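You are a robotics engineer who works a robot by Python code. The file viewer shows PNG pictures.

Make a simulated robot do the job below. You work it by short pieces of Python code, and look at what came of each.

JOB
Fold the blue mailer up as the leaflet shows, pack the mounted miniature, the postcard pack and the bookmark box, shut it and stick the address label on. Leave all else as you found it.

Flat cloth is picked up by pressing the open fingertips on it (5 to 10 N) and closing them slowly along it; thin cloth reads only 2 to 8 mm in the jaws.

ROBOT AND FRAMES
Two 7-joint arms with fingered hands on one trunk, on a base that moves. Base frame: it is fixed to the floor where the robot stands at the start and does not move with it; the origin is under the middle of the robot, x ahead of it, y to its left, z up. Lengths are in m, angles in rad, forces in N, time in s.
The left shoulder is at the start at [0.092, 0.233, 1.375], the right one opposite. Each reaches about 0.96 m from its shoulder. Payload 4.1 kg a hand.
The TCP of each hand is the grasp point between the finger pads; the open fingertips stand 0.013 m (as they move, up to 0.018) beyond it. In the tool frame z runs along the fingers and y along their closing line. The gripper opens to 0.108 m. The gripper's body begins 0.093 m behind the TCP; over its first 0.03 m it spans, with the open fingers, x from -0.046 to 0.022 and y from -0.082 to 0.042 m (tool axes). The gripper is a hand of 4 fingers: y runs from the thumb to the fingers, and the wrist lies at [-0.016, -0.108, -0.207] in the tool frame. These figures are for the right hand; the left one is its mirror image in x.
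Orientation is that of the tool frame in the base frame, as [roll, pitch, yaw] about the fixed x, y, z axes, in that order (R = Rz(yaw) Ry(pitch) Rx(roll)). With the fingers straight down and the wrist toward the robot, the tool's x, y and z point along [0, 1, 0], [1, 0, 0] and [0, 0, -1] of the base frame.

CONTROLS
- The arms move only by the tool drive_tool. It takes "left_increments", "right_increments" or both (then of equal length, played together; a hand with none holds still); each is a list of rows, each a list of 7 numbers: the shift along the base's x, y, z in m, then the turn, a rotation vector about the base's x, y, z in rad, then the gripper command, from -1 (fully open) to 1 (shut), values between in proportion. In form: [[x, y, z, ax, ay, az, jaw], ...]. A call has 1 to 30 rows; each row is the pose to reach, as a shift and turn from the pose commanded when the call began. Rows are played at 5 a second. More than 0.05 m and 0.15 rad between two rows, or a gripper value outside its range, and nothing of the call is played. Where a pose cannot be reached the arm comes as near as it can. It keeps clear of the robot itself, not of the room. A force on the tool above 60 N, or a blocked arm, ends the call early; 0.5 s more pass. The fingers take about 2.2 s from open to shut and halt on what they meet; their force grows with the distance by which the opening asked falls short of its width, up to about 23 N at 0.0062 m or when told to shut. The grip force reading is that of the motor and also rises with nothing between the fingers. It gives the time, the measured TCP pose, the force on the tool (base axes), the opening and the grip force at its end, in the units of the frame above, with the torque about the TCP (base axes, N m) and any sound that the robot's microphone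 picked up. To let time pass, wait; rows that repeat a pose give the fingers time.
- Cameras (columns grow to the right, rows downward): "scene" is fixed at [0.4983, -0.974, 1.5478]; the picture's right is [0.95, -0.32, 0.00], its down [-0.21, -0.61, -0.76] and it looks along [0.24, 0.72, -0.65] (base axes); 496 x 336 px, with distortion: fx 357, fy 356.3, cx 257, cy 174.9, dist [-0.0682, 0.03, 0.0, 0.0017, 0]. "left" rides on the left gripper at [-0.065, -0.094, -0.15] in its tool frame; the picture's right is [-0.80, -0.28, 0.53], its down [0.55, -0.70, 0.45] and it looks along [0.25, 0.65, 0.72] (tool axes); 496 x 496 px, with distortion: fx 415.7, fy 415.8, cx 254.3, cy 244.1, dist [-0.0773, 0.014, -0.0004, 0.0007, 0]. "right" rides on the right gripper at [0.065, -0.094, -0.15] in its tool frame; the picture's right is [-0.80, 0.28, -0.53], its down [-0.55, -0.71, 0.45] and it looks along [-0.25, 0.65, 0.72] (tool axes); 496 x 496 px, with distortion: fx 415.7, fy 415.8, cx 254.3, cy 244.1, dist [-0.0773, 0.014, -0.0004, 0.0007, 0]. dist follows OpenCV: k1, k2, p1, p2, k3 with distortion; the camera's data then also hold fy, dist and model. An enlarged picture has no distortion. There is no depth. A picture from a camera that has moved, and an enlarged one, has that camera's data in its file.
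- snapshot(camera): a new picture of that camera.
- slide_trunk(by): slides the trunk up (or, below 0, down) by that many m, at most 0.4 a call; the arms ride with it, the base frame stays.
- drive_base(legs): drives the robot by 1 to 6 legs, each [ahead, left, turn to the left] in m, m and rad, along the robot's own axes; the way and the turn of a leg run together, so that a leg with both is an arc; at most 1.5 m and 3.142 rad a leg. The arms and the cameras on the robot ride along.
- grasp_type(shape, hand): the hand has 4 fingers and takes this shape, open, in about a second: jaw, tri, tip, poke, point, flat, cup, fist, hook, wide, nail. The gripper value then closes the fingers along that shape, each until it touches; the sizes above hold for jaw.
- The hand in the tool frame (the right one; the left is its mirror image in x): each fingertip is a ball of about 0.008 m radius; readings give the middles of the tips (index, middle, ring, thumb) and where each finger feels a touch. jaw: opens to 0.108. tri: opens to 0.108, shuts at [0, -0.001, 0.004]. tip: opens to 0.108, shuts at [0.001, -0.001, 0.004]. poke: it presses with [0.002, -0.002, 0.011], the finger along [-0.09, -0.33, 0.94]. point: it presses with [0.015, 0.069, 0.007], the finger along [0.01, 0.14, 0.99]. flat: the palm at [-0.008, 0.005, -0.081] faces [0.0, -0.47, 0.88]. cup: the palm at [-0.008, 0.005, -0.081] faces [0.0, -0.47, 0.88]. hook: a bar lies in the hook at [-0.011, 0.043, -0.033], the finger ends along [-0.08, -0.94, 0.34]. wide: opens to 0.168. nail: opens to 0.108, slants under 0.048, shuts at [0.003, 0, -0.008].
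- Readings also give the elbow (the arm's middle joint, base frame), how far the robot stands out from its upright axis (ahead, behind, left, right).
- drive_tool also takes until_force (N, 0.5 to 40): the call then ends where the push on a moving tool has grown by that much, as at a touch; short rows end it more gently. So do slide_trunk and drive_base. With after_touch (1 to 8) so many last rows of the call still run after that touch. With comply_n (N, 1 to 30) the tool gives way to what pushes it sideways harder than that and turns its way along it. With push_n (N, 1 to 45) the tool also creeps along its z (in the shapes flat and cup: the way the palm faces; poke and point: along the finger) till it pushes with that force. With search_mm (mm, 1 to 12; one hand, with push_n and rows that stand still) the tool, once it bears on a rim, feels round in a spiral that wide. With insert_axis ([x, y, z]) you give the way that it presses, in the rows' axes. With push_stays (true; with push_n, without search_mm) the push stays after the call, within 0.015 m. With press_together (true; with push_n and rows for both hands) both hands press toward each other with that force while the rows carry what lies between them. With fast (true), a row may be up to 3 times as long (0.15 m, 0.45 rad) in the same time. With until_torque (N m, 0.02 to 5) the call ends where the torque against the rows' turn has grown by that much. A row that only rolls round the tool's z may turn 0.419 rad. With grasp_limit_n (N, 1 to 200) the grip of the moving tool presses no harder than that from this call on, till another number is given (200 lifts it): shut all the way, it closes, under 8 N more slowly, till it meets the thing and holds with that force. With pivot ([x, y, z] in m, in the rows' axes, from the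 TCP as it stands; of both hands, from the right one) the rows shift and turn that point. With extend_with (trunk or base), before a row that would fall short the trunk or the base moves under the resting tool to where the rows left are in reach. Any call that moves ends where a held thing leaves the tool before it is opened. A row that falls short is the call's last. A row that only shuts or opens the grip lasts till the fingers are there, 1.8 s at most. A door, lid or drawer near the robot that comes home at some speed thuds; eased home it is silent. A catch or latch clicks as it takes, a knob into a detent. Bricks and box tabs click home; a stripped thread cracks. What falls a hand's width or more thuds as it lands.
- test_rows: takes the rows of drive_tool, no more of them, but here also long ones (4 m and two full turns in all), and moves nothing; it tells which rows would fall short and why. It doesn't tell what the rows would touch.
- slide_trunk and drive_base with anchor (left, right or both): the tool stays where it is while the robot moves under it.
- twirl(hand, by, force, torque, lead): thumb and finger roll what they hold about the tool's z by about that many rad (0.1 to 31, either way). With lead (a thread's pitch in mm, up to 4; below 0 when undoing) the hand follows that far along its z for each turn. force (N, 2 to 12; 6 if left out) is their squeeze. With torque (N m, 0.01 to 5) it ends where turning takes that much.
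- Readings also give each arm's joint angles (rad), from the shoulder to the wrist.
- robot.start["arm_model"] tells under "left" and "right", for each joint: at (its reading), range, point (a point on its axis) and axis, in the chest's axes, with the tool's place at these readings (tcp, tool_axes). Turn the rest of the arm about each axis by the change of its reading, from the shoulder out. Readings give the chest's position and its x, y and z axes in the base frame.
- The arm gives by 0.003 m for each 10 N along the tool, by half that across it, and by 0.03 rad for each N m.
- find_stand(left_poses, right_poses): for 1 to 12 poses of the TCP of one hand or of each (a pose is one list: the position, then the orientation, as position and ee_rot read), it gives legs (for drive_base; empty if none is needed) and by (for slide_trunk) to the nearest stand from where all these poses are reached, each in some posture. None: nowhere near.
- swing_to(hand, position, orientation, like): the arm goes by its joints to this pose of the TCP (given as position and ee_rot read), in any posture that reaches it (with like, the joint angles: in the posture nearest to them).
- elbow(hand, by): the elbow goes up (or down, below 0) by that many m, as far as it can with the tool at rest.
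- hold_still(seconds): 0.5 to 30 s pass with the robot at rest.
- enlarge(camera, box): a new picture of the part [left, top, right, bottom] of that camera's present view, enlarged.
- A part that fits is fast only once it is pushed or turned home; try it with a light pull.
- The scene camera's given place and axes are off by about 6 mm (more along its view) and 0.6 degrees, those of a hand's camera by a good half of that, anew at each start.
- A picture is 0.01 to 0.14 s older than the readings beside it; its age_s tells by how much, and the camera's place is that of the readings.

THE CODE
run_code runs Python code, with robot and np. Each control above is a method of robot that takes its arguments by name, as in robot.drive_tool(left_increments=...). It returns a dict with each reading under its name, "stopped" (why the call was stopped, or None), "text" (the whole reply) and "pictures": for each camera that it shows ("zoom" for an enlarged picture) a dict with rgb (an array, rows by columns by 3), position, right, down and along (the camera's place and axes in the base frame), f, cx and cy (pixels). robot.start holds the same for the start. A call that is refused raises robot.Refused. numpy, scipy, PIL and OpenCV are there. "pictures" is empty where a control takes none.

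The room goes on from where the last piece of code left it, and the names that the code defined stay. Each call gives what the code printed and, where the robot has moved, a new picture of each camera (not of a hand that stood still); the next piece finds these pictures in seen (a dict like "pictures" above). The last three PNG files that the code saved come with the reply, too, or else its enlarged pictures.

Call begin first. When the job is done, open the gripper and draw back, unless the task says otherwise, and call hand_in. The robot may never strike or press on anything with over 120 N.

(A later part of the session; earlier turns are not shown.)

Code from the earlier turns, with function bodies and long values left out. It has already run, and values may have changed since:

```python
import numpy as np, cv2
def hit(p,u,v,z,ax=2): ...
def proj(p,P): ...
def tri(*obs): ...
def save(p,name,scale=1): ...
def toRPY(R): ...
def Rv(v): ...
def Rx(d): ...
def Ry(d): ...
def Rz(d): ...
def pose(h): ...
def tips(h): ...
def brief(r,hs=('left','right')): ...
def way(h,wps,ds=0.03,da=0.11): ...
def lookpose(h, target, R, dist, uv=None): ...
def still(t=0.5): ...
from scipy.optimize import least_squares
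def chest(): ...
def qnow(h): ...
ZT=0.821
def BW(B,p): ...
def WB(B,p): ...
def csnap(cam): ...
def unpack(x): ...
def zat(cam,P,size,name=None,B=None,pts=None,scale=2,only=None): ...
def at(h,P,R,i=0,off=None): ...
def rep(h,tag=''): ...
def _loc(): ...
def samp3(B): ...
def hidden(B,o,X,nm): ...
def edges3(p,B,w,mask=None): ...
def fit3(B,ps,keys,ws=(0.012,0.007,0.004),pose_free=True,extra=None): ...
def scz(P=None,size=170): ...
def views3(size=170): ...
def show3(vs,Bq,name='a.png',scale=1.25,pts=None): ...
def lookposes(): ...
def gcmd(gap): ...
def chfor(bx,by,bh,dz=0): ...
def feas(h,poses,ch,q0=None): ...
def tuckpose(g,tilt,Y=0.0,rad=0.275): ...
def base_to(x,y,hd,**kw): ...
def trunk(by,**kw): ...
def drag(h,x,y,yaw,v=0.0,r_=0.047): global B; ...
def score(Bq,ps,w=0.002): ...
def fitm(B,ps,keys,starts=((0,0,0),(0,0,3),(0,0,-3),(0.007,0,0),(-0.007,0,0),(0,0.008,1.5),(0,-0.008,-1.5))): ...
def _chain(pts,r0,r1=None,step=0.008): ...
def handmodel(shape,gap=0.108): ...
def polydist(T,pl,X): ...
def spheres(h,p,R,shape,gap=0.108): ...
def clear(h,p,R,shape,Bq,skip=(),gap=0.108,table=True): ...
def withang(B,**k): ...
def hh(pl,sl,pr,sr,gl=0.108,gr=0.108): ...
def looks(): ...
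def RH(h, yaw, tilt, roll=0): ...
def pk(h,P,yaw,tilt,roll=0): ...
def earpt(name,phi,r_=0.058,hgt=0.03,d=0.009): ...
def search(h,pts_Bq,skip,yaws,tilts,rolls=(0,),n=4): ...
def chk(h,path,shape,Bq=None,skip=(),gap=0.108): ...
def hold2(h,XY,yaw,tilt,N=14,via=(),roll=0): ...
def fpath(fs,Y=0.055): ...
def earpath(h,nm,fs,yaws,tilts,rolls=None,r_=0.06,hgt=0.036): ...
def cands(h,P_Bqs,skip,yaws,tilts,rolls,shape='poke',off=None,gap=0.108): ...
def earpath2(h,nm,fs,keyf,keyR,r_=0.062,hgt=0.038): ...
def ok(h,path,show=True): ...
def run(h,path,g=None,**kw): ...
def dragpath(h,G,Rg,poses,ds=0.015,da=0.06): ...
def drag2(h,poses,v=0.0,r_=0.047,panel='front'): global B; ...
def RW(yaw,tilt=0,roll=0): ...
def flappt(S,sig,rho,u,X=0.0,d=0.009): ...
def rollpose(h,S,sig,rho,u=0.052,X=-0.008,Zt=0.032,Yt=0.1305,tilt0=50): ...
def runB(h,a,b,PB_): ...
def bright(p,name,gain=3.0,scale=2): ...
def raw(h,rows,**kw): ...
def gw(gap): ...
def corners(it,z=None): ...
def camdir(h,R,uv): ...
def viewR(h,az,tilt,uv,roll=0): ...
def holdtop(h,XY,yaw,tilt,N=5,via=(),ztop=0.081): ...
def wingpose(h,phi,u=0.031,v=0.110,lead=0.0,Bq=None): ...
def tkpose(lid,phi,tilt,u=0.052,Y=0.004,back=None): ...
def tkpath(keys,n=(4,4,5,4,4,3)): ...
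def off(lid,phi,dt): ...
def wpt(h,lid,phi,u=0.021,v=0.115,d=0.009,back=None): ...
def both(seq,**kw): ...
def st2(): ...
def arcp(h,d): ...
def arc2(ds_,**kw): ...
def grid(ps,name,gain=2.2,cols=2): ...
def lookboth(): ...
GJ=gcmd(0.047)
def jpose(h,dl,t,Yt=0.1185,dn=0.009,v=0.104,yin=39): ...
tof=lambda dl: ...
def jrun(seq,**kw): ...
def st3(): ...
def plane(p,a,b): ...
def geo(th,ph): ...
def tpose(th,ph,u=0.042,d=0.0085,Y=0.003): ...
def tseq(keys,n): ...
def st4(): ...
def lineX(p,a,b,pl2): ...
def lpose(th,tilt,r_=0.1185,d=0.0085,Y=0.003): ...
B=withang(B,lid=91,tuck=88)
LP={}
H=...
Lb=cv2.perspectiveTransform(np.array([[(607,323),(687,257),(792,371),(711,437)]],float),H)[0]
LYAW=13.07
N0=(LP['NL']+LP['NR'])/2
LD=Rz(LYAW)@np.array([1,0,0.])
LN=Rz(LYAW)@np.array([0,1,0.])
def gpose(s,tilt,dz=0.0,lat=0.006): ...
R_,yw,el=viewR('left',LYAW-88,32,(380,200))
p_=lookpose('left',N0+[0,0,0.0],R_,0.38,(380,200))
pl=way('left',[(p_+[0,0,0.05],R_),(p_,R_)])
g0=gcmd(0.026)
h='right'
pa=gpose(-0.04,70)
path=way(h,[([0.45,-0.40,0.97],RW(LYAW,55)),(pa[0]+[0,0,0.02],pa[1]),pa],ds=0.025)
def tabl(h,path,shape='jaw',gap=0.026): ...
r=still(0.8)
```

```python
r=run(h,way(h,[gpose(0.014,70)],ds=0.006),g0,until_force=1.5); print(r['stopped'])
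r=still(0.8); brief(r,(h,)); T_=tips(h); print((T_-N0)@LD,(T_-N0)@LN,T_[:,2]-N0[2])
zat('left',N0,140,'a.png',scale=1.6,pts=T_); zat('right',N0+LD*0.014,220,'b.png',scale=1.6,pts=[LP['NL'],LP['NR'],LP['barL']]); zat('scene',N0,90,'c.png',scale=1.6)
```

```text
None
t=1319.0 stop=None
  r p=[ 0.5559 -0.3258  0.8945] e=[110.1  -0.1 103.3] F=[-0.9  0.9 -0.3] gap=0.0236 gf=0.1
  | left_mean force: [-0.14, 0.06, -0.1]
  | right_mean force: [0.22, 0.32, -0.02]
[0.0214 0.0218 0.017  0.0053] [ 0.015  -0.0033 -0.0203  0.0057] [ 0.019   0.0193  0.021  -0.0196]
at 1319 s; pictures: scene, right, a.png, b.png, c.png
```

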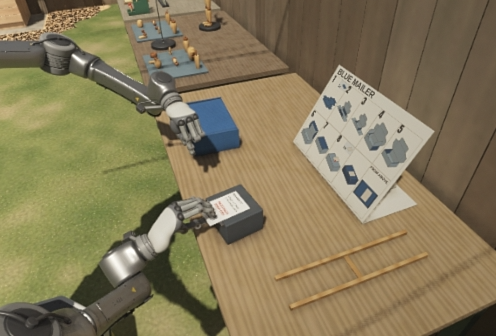

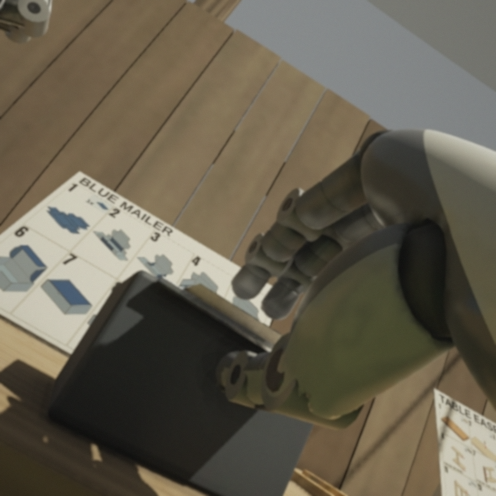

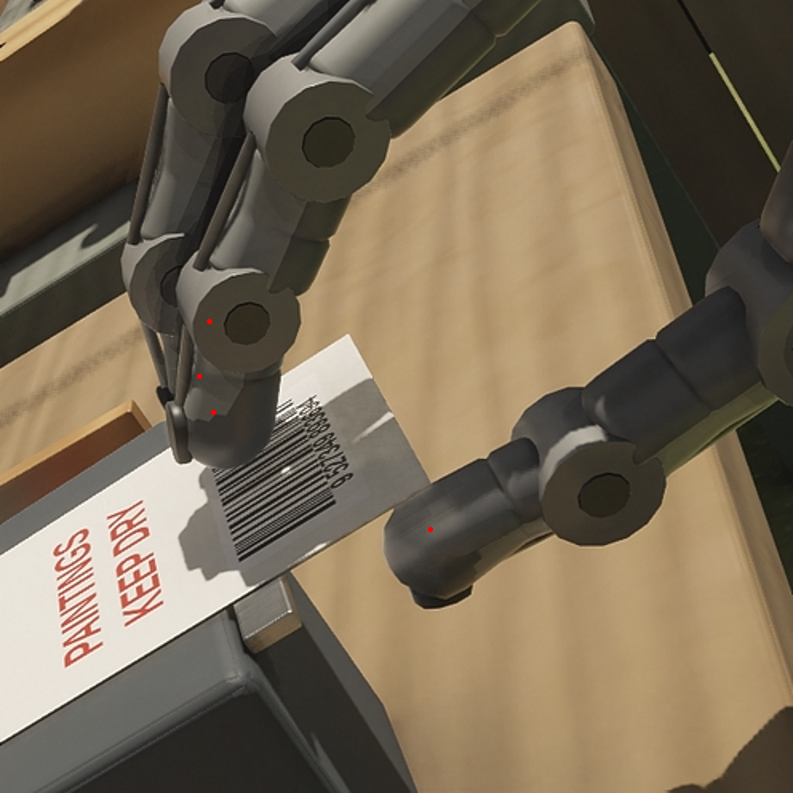

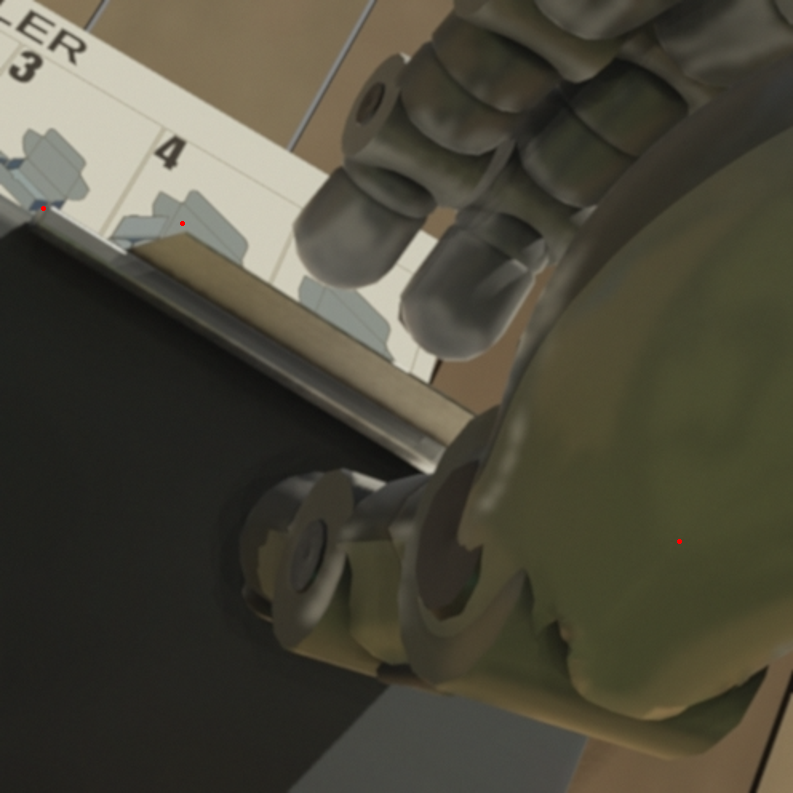

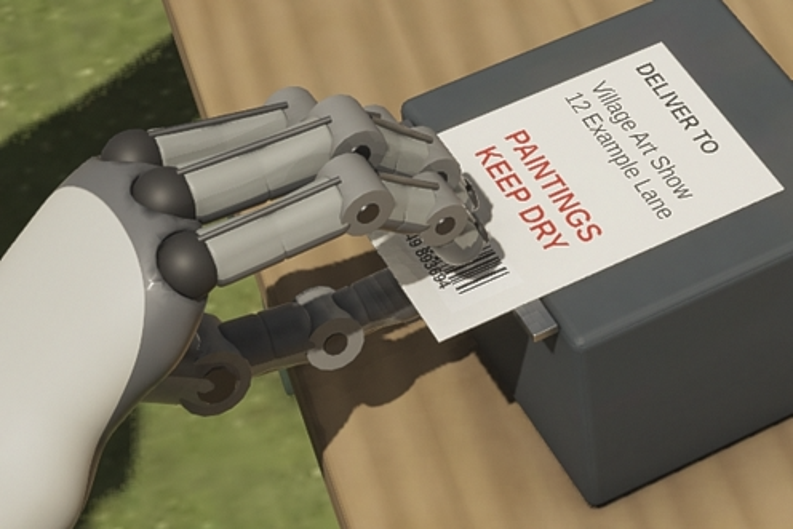

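```python
d=LD*0.002+[0,0,-0.001]
r=raw(h,[[*d,0,0,0,g0]])
r=raw(h,[[0,0,0,0,0,0,gcmd(g_)] for g_ in (0.018,0.013,0.009,0.005,0.001)]+[[0,0,0,0,0,0,1.0]]*2,grasp_limit_n=14)
r=still(0.8); brief(r,(h,)); T_=tips(h); print((T_-N0)@LD,(T_-N0)@LN,T_[:,2]-N0[2],r['right_torque'])
zat('left',N0+LD*0.03,180,'a.png',scale=1.6); zat('right',N0+LD*0.014,220,'b.png',scale=1.6); zat('scene',N0+LD*0.03,90,'c.png',scale=1.6)
```

```text
right stop  [ 0.5584 -0.3254  0.8915] gap 0.0236 gf 0.1 F [0.5, 0.6, -0.5] []
right stop  [ 0.5577 -0.3259  0.8926] gap 0.0047 gf 14.2 F [-0.29, -0.02, 0.89] []
t=1323.8 stop=None
  r p=[ 0.5577 -0.3259  0.8926] e=[109.9  -0.1 103.1] F=[-0.3 -1.2  3.2] gap=0.0048 gf=14.0
  | left_mean force: [-0.19, -0.01, 0.14]
  | right_mean force: [-1.04, -0.19, 3.02]
  | right_touch: [[0.008, 0.0034, 0.0063], [-0.0091, 0.0043, 0.0049], [-0.0275, 0.0037, 0.0018], [0.0017, 0.0013, -0.0007]]
[0.0188 0.0179 0.0152 0.0109] [ 0.0142 -0.0022 -0.0203  0.0089] [ 0.0066  0.0073  0.0081 -0.0045] [-0.01, -0.08, -0.02]
at 1324 s; pictures: scene, right, a.png, b.png, c.png
```

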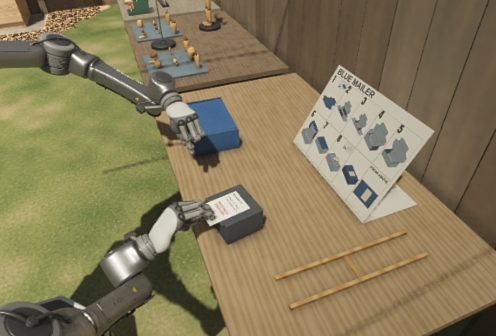

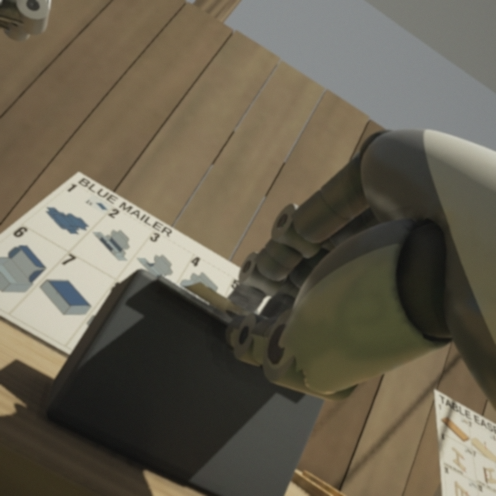

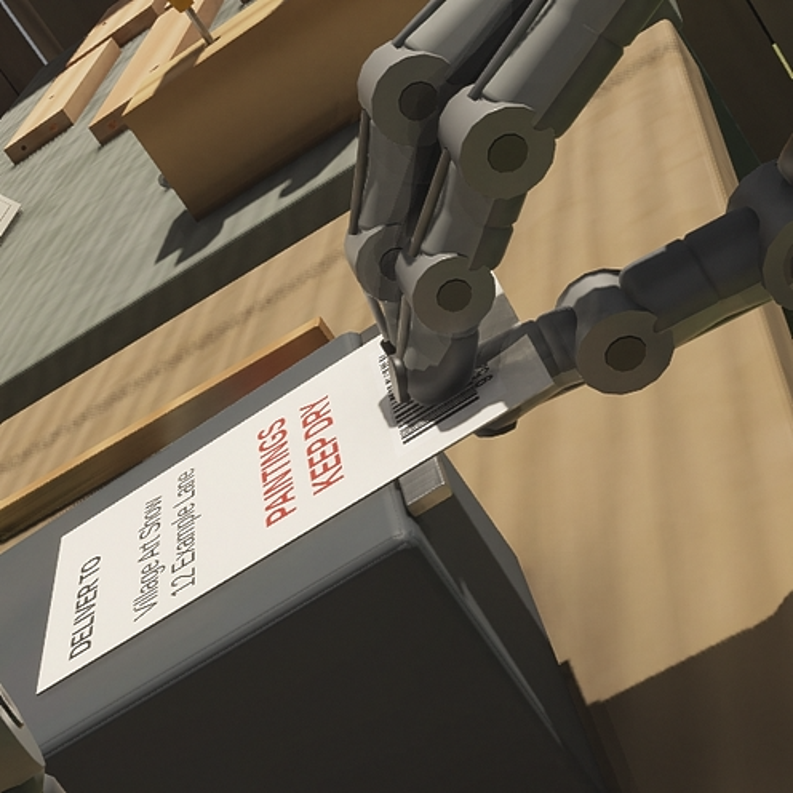

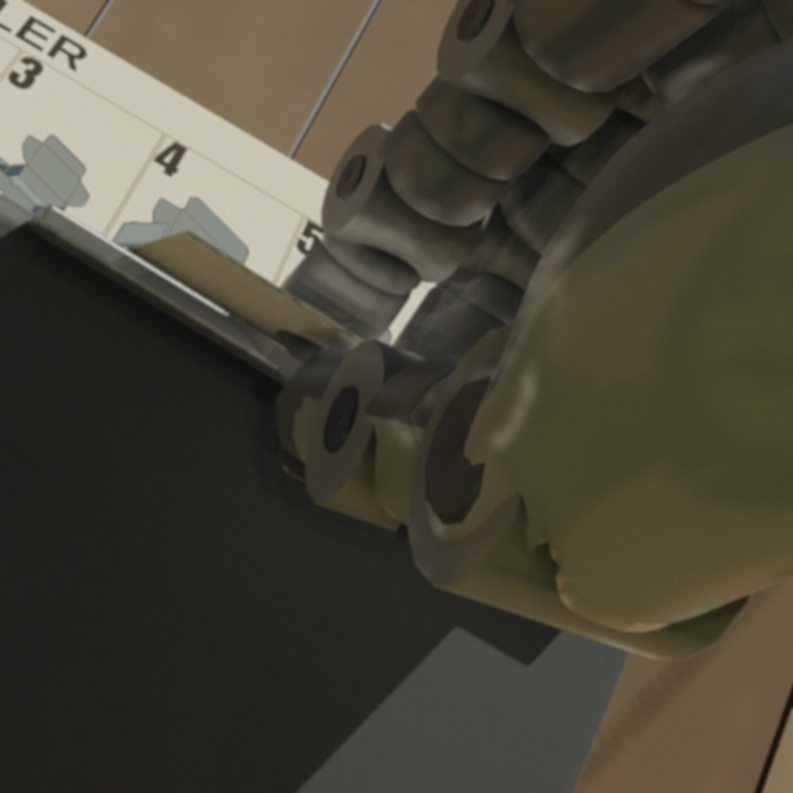

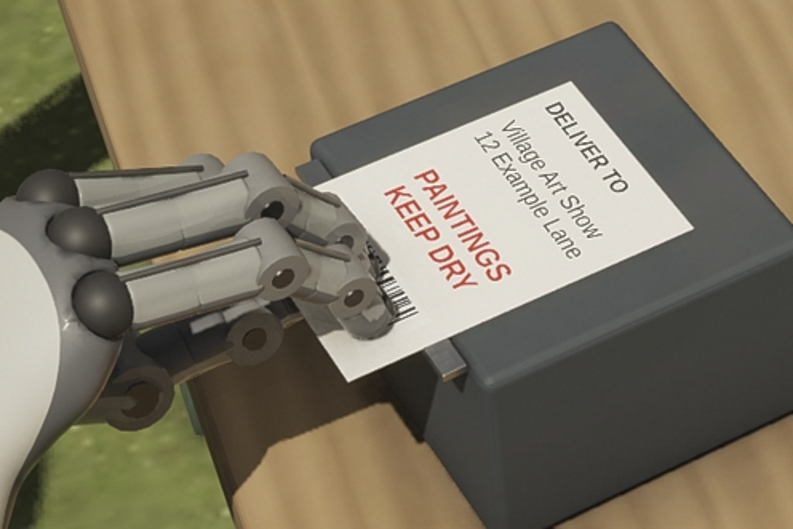

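```python
rows=[[*(-LD*0.4*z+[0,0,z]),0,0,0,1.0] for z in (0.002,0.004,0.006,0.008,0.010,0.012)]
r=raw(h,rows,until_force=9)
r=still(0.8); brief(r,(h,)); print(r['right_torque'])
zat('left',N0+LD*0.04,200,'a.png',scale=1.6); save(csnap('right'),'b.png',1.5); zat('scene',N0+LD*0.03,100,'c.png',scale=1.6)
```

```text
right stop  [ 0.5529 -0.326   0.9051] gap 0.004 gf 14.4 F [0.1, -0.5, 0.0] []
t=1326.3 stop=None
  r p=[ 0.5528 -0.3258  0.905 ] e=[110.   -0.1 103.2] F=[ 0.1 -0.6  1.2] gap=0.0038 gf=14.3
  | left_mean force: [0.17, -0.09, 0.04]
  | right_mean force: [0.13, -0.03, 0.09]
  | right_touch: [[0.0063, 0.0033, 0.0055], [-0.0098, 0.0032, 0.004], [-0.0266, 0.0026, 0.002], [0.002, 0.0011, 0.0002]]
[-0.01, -0.05, 0.01]
at 1326 s; pictures: scene, right, a.png, b.png, c.png
```

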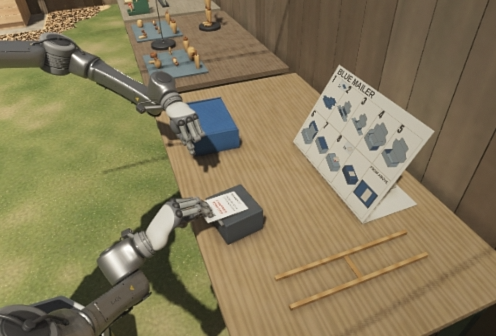

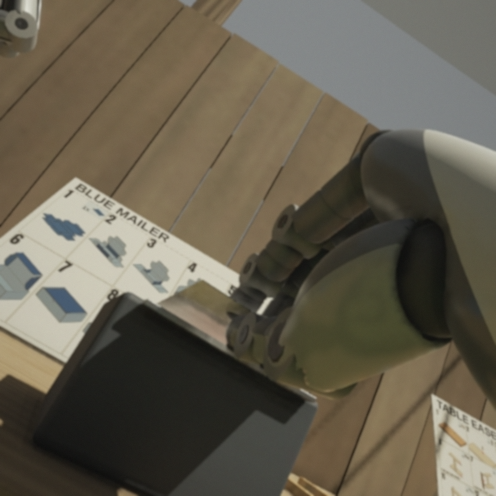

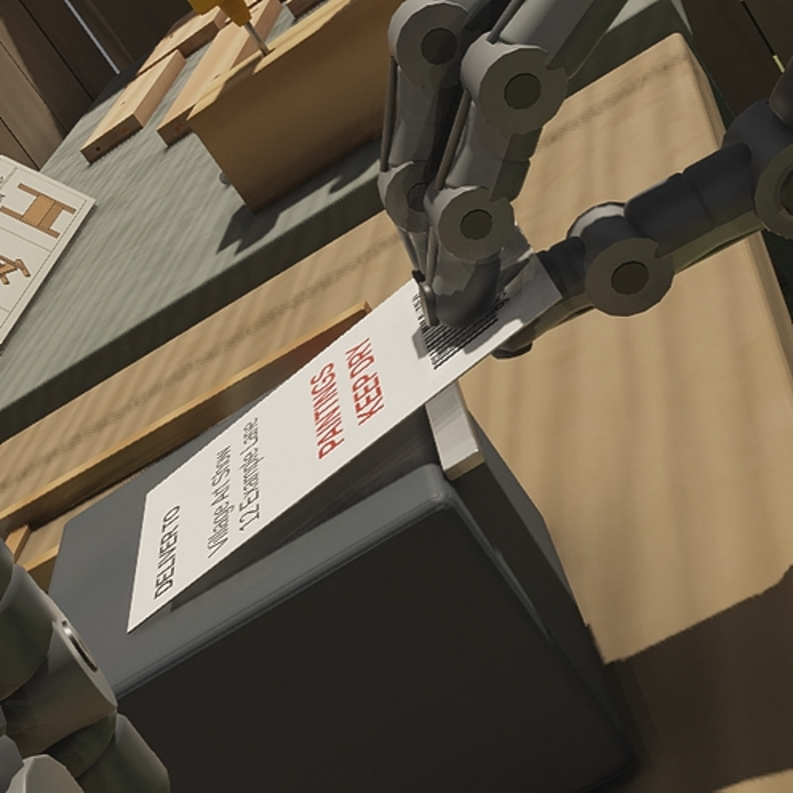

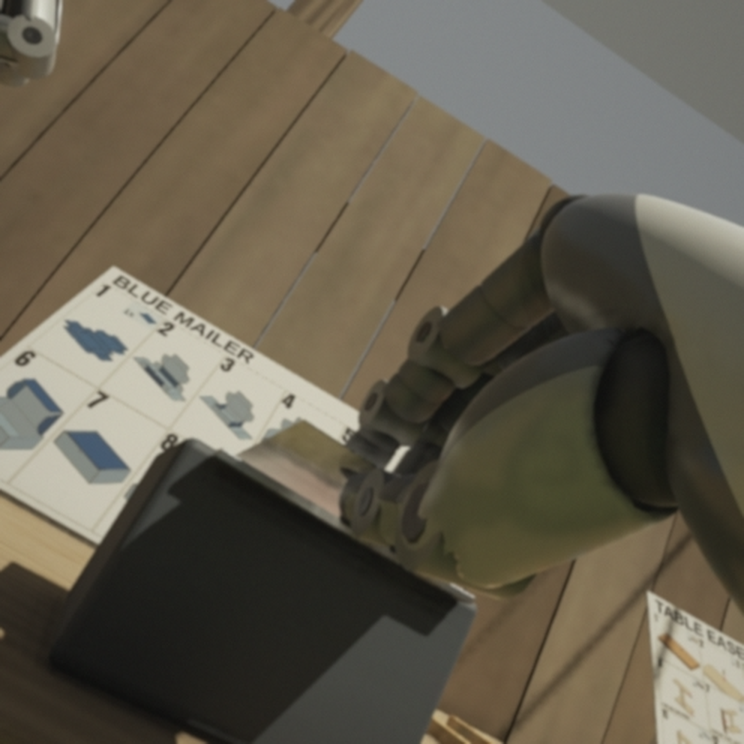

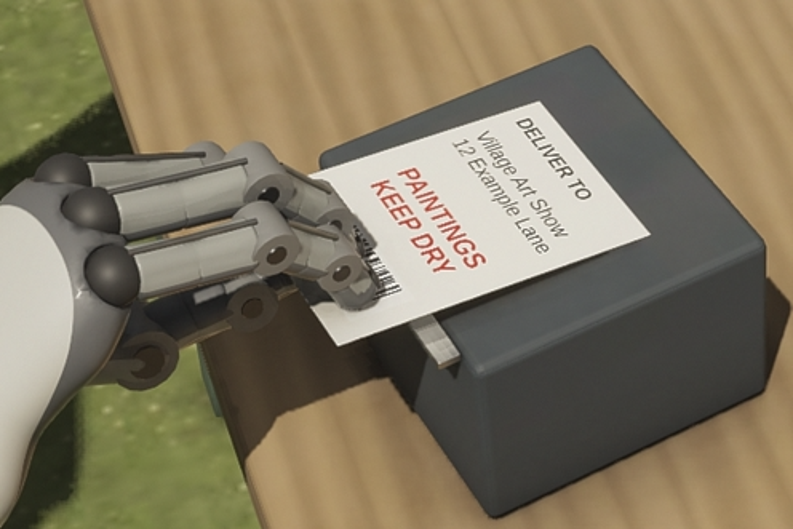

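```python
rows=[[0,0,z,0,0,0,1.0] for z in (0.004,0.009,0.015,0.022,0.03,0.038,0.046,0.054,0.06)]
r=raw(h,rows,until_force=6)
for k in range(3):
    r=still(1.0); print(r['right_finger_gap'],r['right_finger_force'],r.get('right_touch'))
Pc=pose(h)[0]+LD*0.04+[0,0,-0.012]
a1=zat('left',Pc,200,'a.png',scale=2); a2=csnap('right'); save(a2,'b.png',2); a3=zat('scene',Pc,100,'c.png',scale=2)
```

```text
right stop  [ 0.5531 -0.326   0.9646] gap 0.0044 gf 14.1 F [-0.3, -0.1, -1.2] []
0.0044 14.4 [[0.0091, 0.0032, 0.0029], [-0.01, 0.0023, 0.0019], [-0.0277, 0.0018, -0.0004], [0.0028, 0.0034, 0.0021]]
0.0036 13.6 [[0.0088, 0.0028, 0.0034], [-0.0089, 0.0023, 0.0033], [-0.0272, 0.0011, -0.0001], [0.0023, 0.0024, 0.0021]]
0.004 14.2 [[0.0104, 0.0023, 0.0028], [-0.0094, 0.0019, 0.0031], [-0.027, 0.001, 0.0001], [0.0017, 0.0017, 0.0019]]
at 1332 s; pictures: scene, right, a.png, b.png, c.png
```

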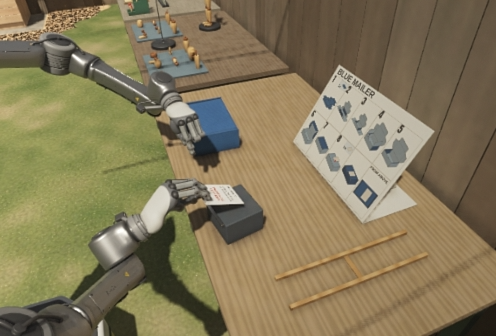

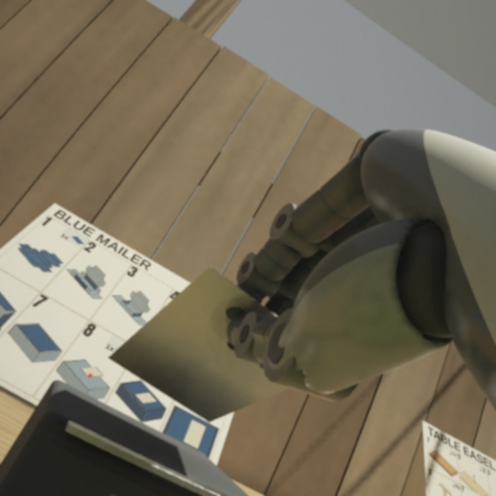

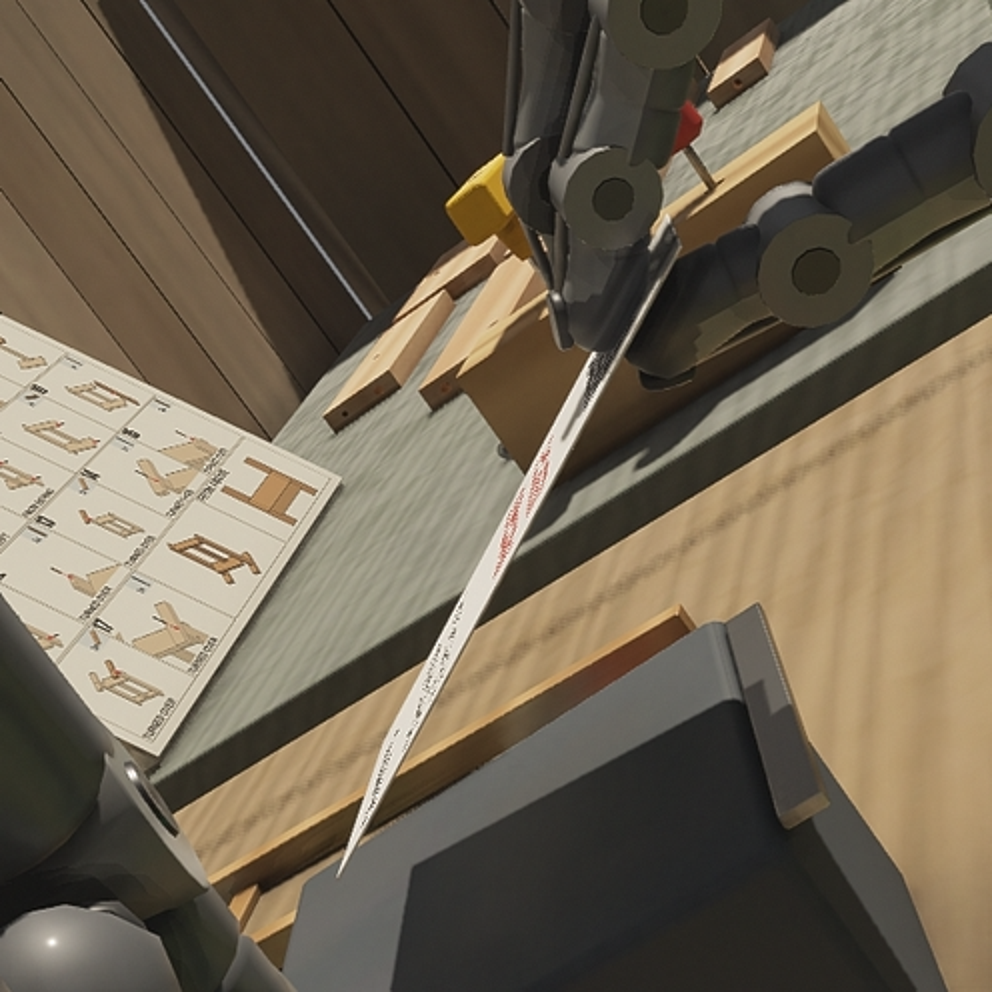

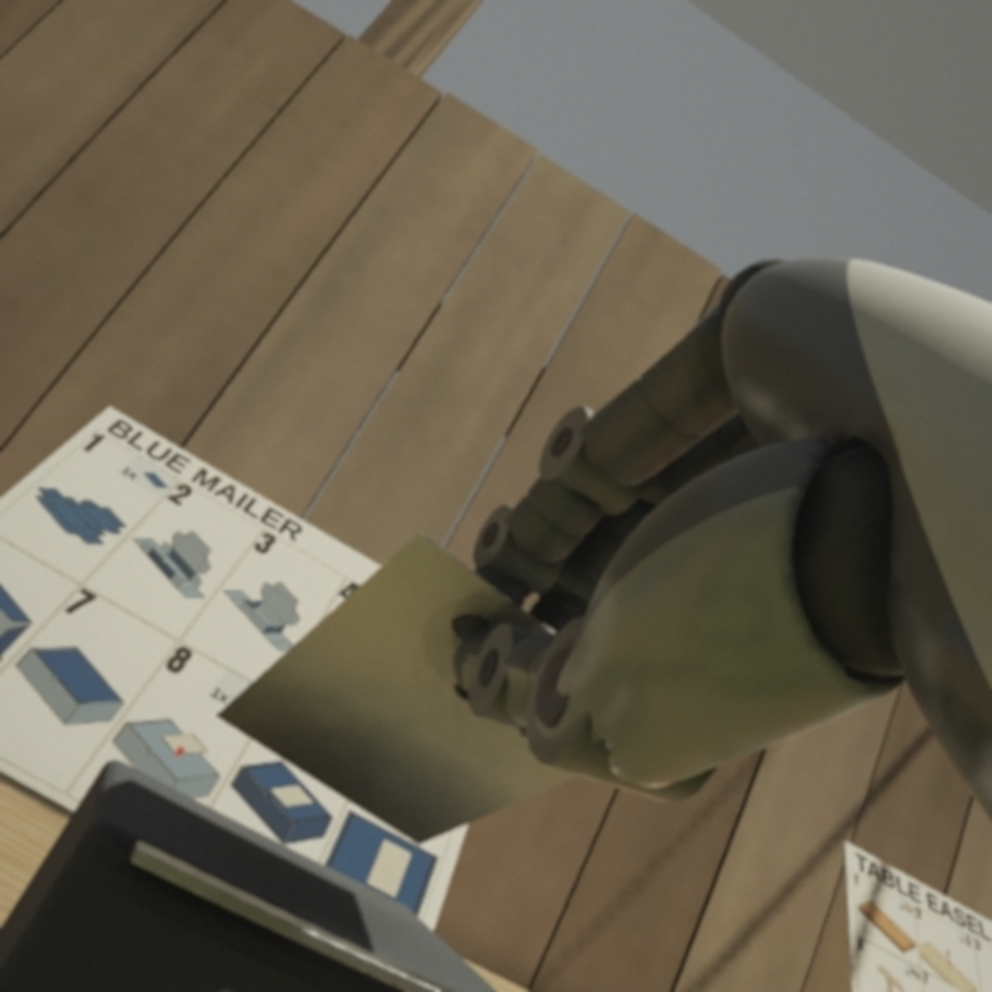

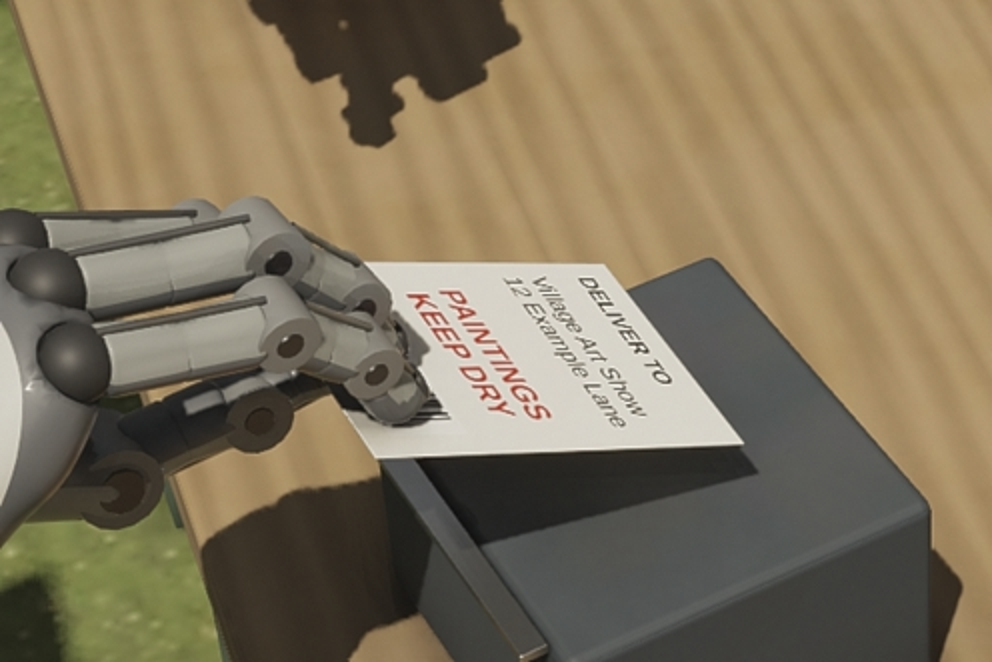

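```python
LC=np.array([[-0.0576,0.0385,0],[0.0576,0.0385,0],[0.0576,-0.0385,0],[-0.0576,-0.0385,0]])  # NL,FL,FR,NR
def fitlabel(obs,p0,R0_):
    def f(x):
        W=p0+x[:3]+LC@(Rv(x[3:])@R0_).T
        return np.concatenate([(proj(p,W[i])-np.array(uv))*np.linalg.norm(W[i]-p['position'])/p['f']*1000 for p,i,uv in obs])
    s=least_squares(f,np.zeros(6),x_scale=[.01]*3+[.1]*3); print('res mm',s.fun.round(1)); return p0+s.x[:3],Rv(s.x[3:])@R0_
c2=lambda u,v:((u+0.5)/2-0.5,(v+0.5)/2-0.5)
pL_,RL_=fitlabel([(a2,0,c2(424,535)),(a2,1,c2(219,714)),(a2,2,c2(421,841)),(a1,0,c2(681,243)),(a1,1,c2(338,878)),(a1,3,c2(668,215))],Pc,Rz(LYAW)@Ry(30))
print(pL_,np.degrees(toRPY(RL_))); pt,Rt=pose('right'); LT_p=(pL_-pt)@Rt; LT_R=Rt.T@RL_; print(LT_p,LT_R)
run('right',way('right',[(pt+[-0.02,0,0.06],RW(5,70))],ds=0.015),1.0)
run('left',way('left',[([0.52,-0.02,1.08],RW(-55,20)),([0.45,0.06,1.1],RW(-50,10))]))
r=still(0.5); print(r['right_finger_force'],r.get('right_touch'),qnow('left'),qnow('right'))
r=base_to(-0.14,0.14,0); r=still(0.6); brief(r)
```

```text
res mm [ 0.6 -0.9 -0.  -0.6  0.4  0.2  0.3  1.1  0.5 -0.1 -0.2  0.3]
[ 0.5957 -0.3242  0.9442] [ 4.5572 27.1584 16.035 ]
[-0.008  -0.0045  0.0463] [[ 0.0419  0.9975 -0.0568]
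 [-0.1239  0.0616  0.9904]
 [ 0.9914 -0.0345  0.1261]]
14.8 [[0.0082, 0.0031, 0.0033], [-0.0095, 0.0014, 0.0019], [-0.0263, 0.0007, -0.0005], [0.002, 0.0021, 0.0022]] [ 1.731  1.497 -2.051  1.836 -0.531  0.407  2.103] [ 0.794  0.792 -1.436  1.796 -1.035 -1.381  2.039]
base [-0.1418, 0.1432, 0.006] None
t=1341.8 stop=None
  l p=[0.4578 0.4163 1.101 ] e=[170.1  -0.2  37.8] F=[-0.6  0.7  0.8] gap=0.0001 gf=0.0
  r p=[0.527  0.0261 1.0241] e=[110.2   0.   92.6] F=[0.8 0.5 0. ] gap=0.0043 gf=14.1
  | left_mean force: [-0.22, -0.47, 0.0]
  | right_mean force: [0.01, 0.26, -0.18]
  | right_touch: [[0.0092, 0.0025, 0.0025], [-0.0093, 0.0006, 0.001], [-0.0267, 0.0004, 0.0004], [0.0018, 0.0021, 0.0024]]
at 1342 s; pictures: scene, right, left
```

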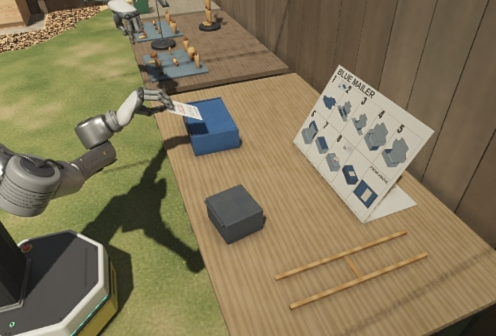

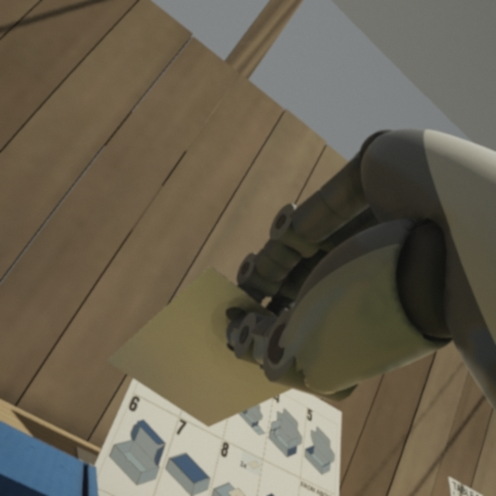

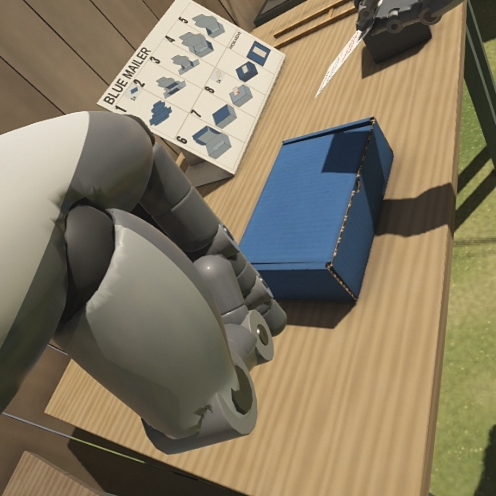

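```python
r=base_to(-0.04,0.16,0); still(0.5)
R_,yw,el=viewR('left',B['yaw']-80,-3,(380,200)); p_=lookpose('left',BW(B,[0,0,0.08]),R_,0.42,(380,200)); VL5=(p_,R_); print(WB(B,p_),yw,el,hh(VL5,'poke',pose('right'),'jaw',0.1,0.004))
run('left',way('left',[VL5])); still(0.8)
bl=zat('left',BW(B,[0,0,0.08]),280,'a.png',scale=2); bs=zat('scene',BW(B,[0,0,0.08]),110,'b.png',scale=2); br=csnap('right'); save(br,'c.png',2)
```

```text
base [-0.0376, 0.1622, 0.002] None
[0.0434 0.1687 0.2712] -75.5872963894508 -55.447018380375404 0.2423
at 1347 s; pictures: scene, right, left, a.png, b.png, c.png
```

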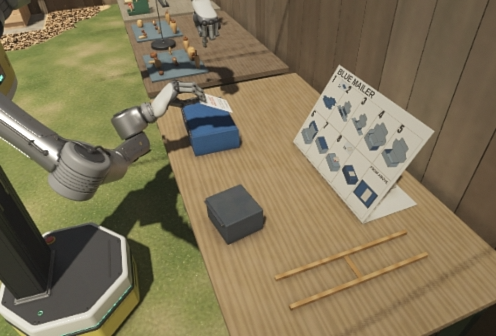

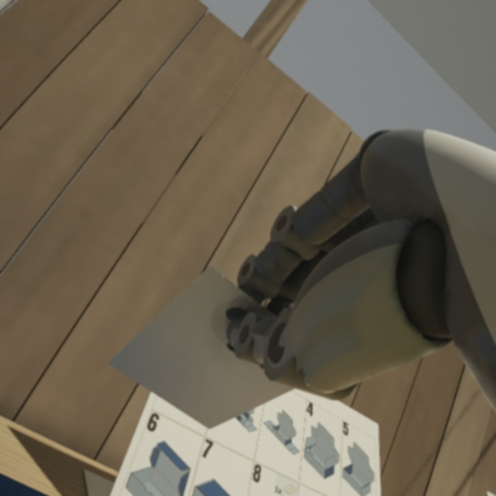

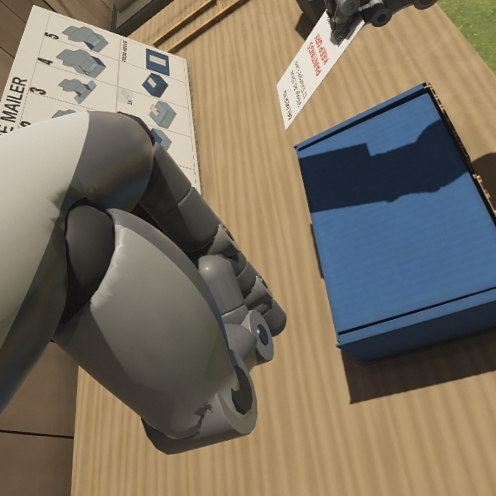

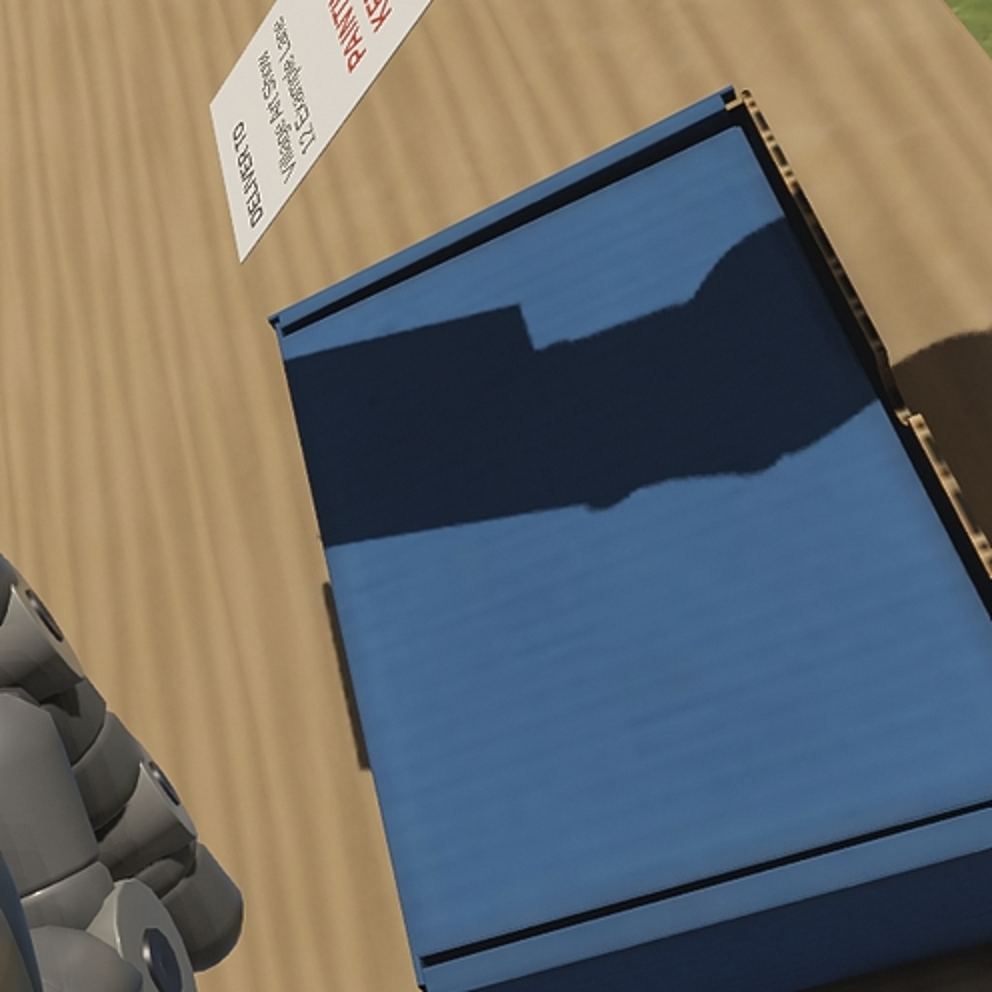

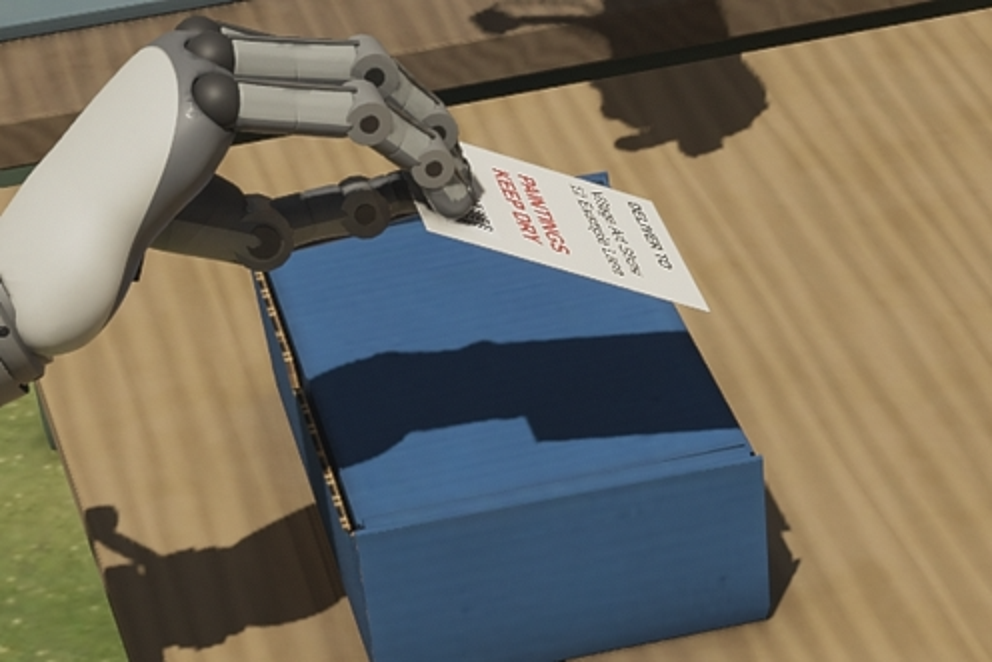

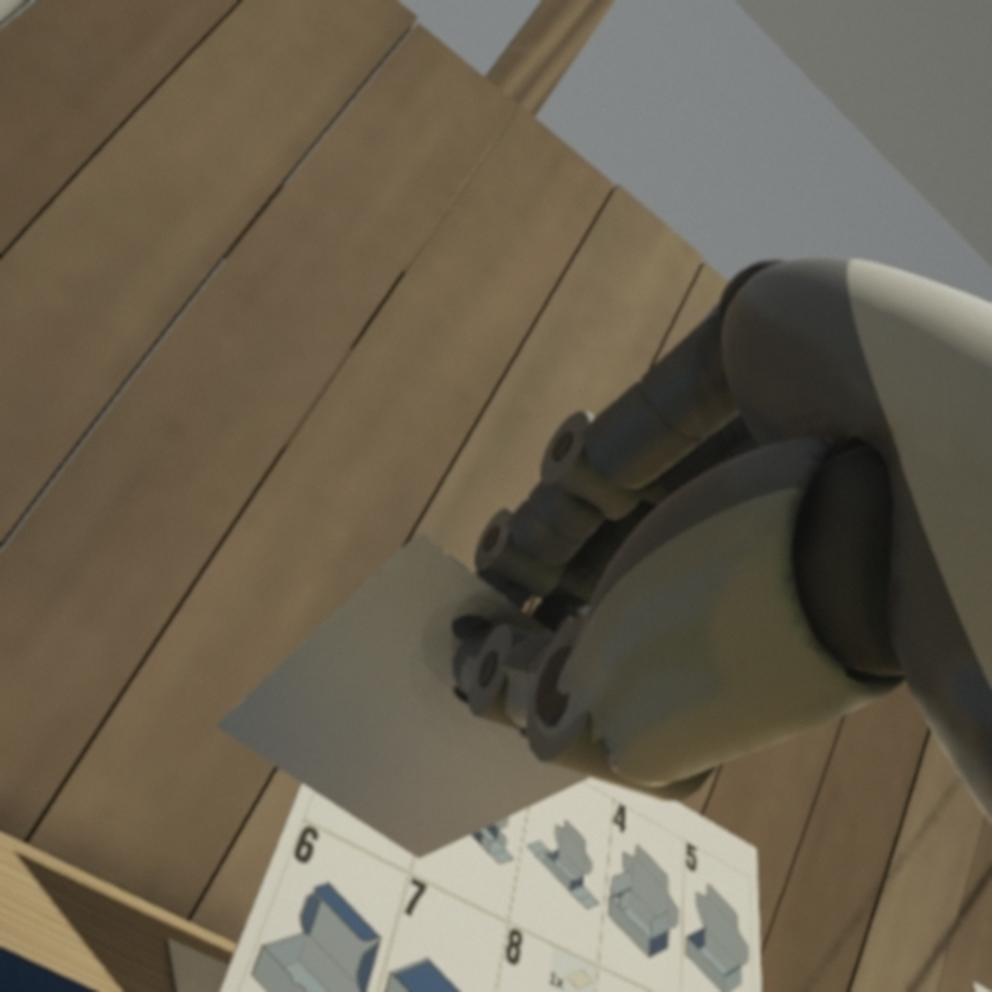

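```python
for n,a,b in (('back R',(269,320),(763,457)),('front R',(732,87),(355,532)),('back L',(419,988),(607,173))):
    X,e=tri((bl,*c2(*a)),(bs,*c2(*b))); print(n,WB(B,X),e,WB(B,hit(bl,*c2(*a),ZT+0.075)),WB(B,hit(bs,*c2(*b),ZT+0.075)))
print('front L',WB(B,hit(bs,*c2(256,272),ZT+0.074)),'front wall R',WB(B,hit(bl,*c2(745,95),ZT+0.074)),WB(B,hit(bs,*c2(347,527),ZT+0.074)),'lid front R',WB(B,hit(bl,*c2(740,127),ZT+0.073)))
pt,Rt=pose('right')
pL_,RL_=fitlabel([(br,0,c2(420,535)),(br,1,c2(218,726)),(br,2,c2(419,857)),(bl,1,c2(242,262)),(bl,2,c2(209,104)),(bs,1,c2(662,206)),(bs,2,c2(709,312)),(bs,3,c2(429,231))],pt+Rt@LT_p,Rt@LT_R)
print(WB(B,pL_),np.degrees(toRPY(RL_))); LT_p=(pL_-pt)@Rt; LT_R=Rt.T@RL_; print(LT_p,LT_R)
```

```text
back R [ 0.0777 -0.1189  0.0768] [0.0004, 0.0004] [ 0.0778 -0.1206  0.075 ] [ 0.0788 -0.116   0.075 ]
front R [-0.0814 -0.1199  0.0785] [0.0006, 0.0006] [-0.0812 -0.1235  0.075 ] [-0.0816 -0.1146  0.075 ]
back L [0.0731 0.1211 0.0783] [0.0012, 0.0012] [0.0729 0.1202 0.075 ] [0.0756 0.1278 0.075 ]
front L [-0.0868  0.0945  0.074 ] front wall R [-0.0835 -0.1191  0.074 ] [-0.0837 -0.1088  0.074 ] lid front R [-0.0787 -0.1089  0.073 ]
res mm [-0.5 -3.8  1.  -2.1  3.9 -3.2 -0.2  3.5 -0.2  1.4 -2.6  2.9  1.8  3.   0.2  2.8]
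[ 0.0064 -0.1011  0.1821] [ 3.6754 28.9176  2.9815]
[-0.0055 -0.0065  0.0449] [[ 0.0064  0.9982 -0.0594]
 [-0.15    0.0597  0.9869]
 [ 0.9887  0.0026  0.1501]]
at 1347 s; pictures: none, as the robot has not moved
```

```python
c_=BW(B,[-0.0045,0.0,0]); B=dict(B,x=c_[0],y=c_[1],yaw=B['yaw']+0.8); print(B['x'],B['y'],B['yaw'])
COR=np.zeros(3); CYAW=0.0; CROLL=0.0
def labpose(dz,pitch=27.0):
    Rl=Rz(B['yaw']+CYAW)@Rx(CROLL)@Ry(pitch); E=BW(B,np.array([0.0577,-0.020,0.0765+dz])+COR); pc=E-Rl@np.array([0.0576,0,0])
    Rt=Rl@LT_R.T; return pc-Rt@LT_p,Rt
p_,R_=labpose(0.0); print(WB(B,p_),np.degrees(toRPY(R_)),clear('right',p_,R_,'jaw',B,gap=0.002),feas('right',[(p_,R_)],chest(),qnow('right')))
run('right',way('right',[labpose(0.04),labpose(0.012)],ds=0.012),1.0); still(0.8)
R_,yw,el=viewR('left',B['yaw']-80,-3,(380,200)); 
bl=zat('left',BW(B,[0,-0.01,0.08]),300,'a.png',scale=2); bs=zat('scene',BW(B,[0,0,0.08]),100,'b.png',scale=2); br=csnap('right'); save(br,'c.png',2)
```

```text
0.659099037329046 0.13953249594835307 0.38624513903294194
[-0.0343 -0.0143  0.1227] [108.399    3.2023  91.6093] (0.0179, 'th', 'front') ['0.81/j2']
at 1351 s; pictures: scene, right, a.png, b.png, c.png
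```

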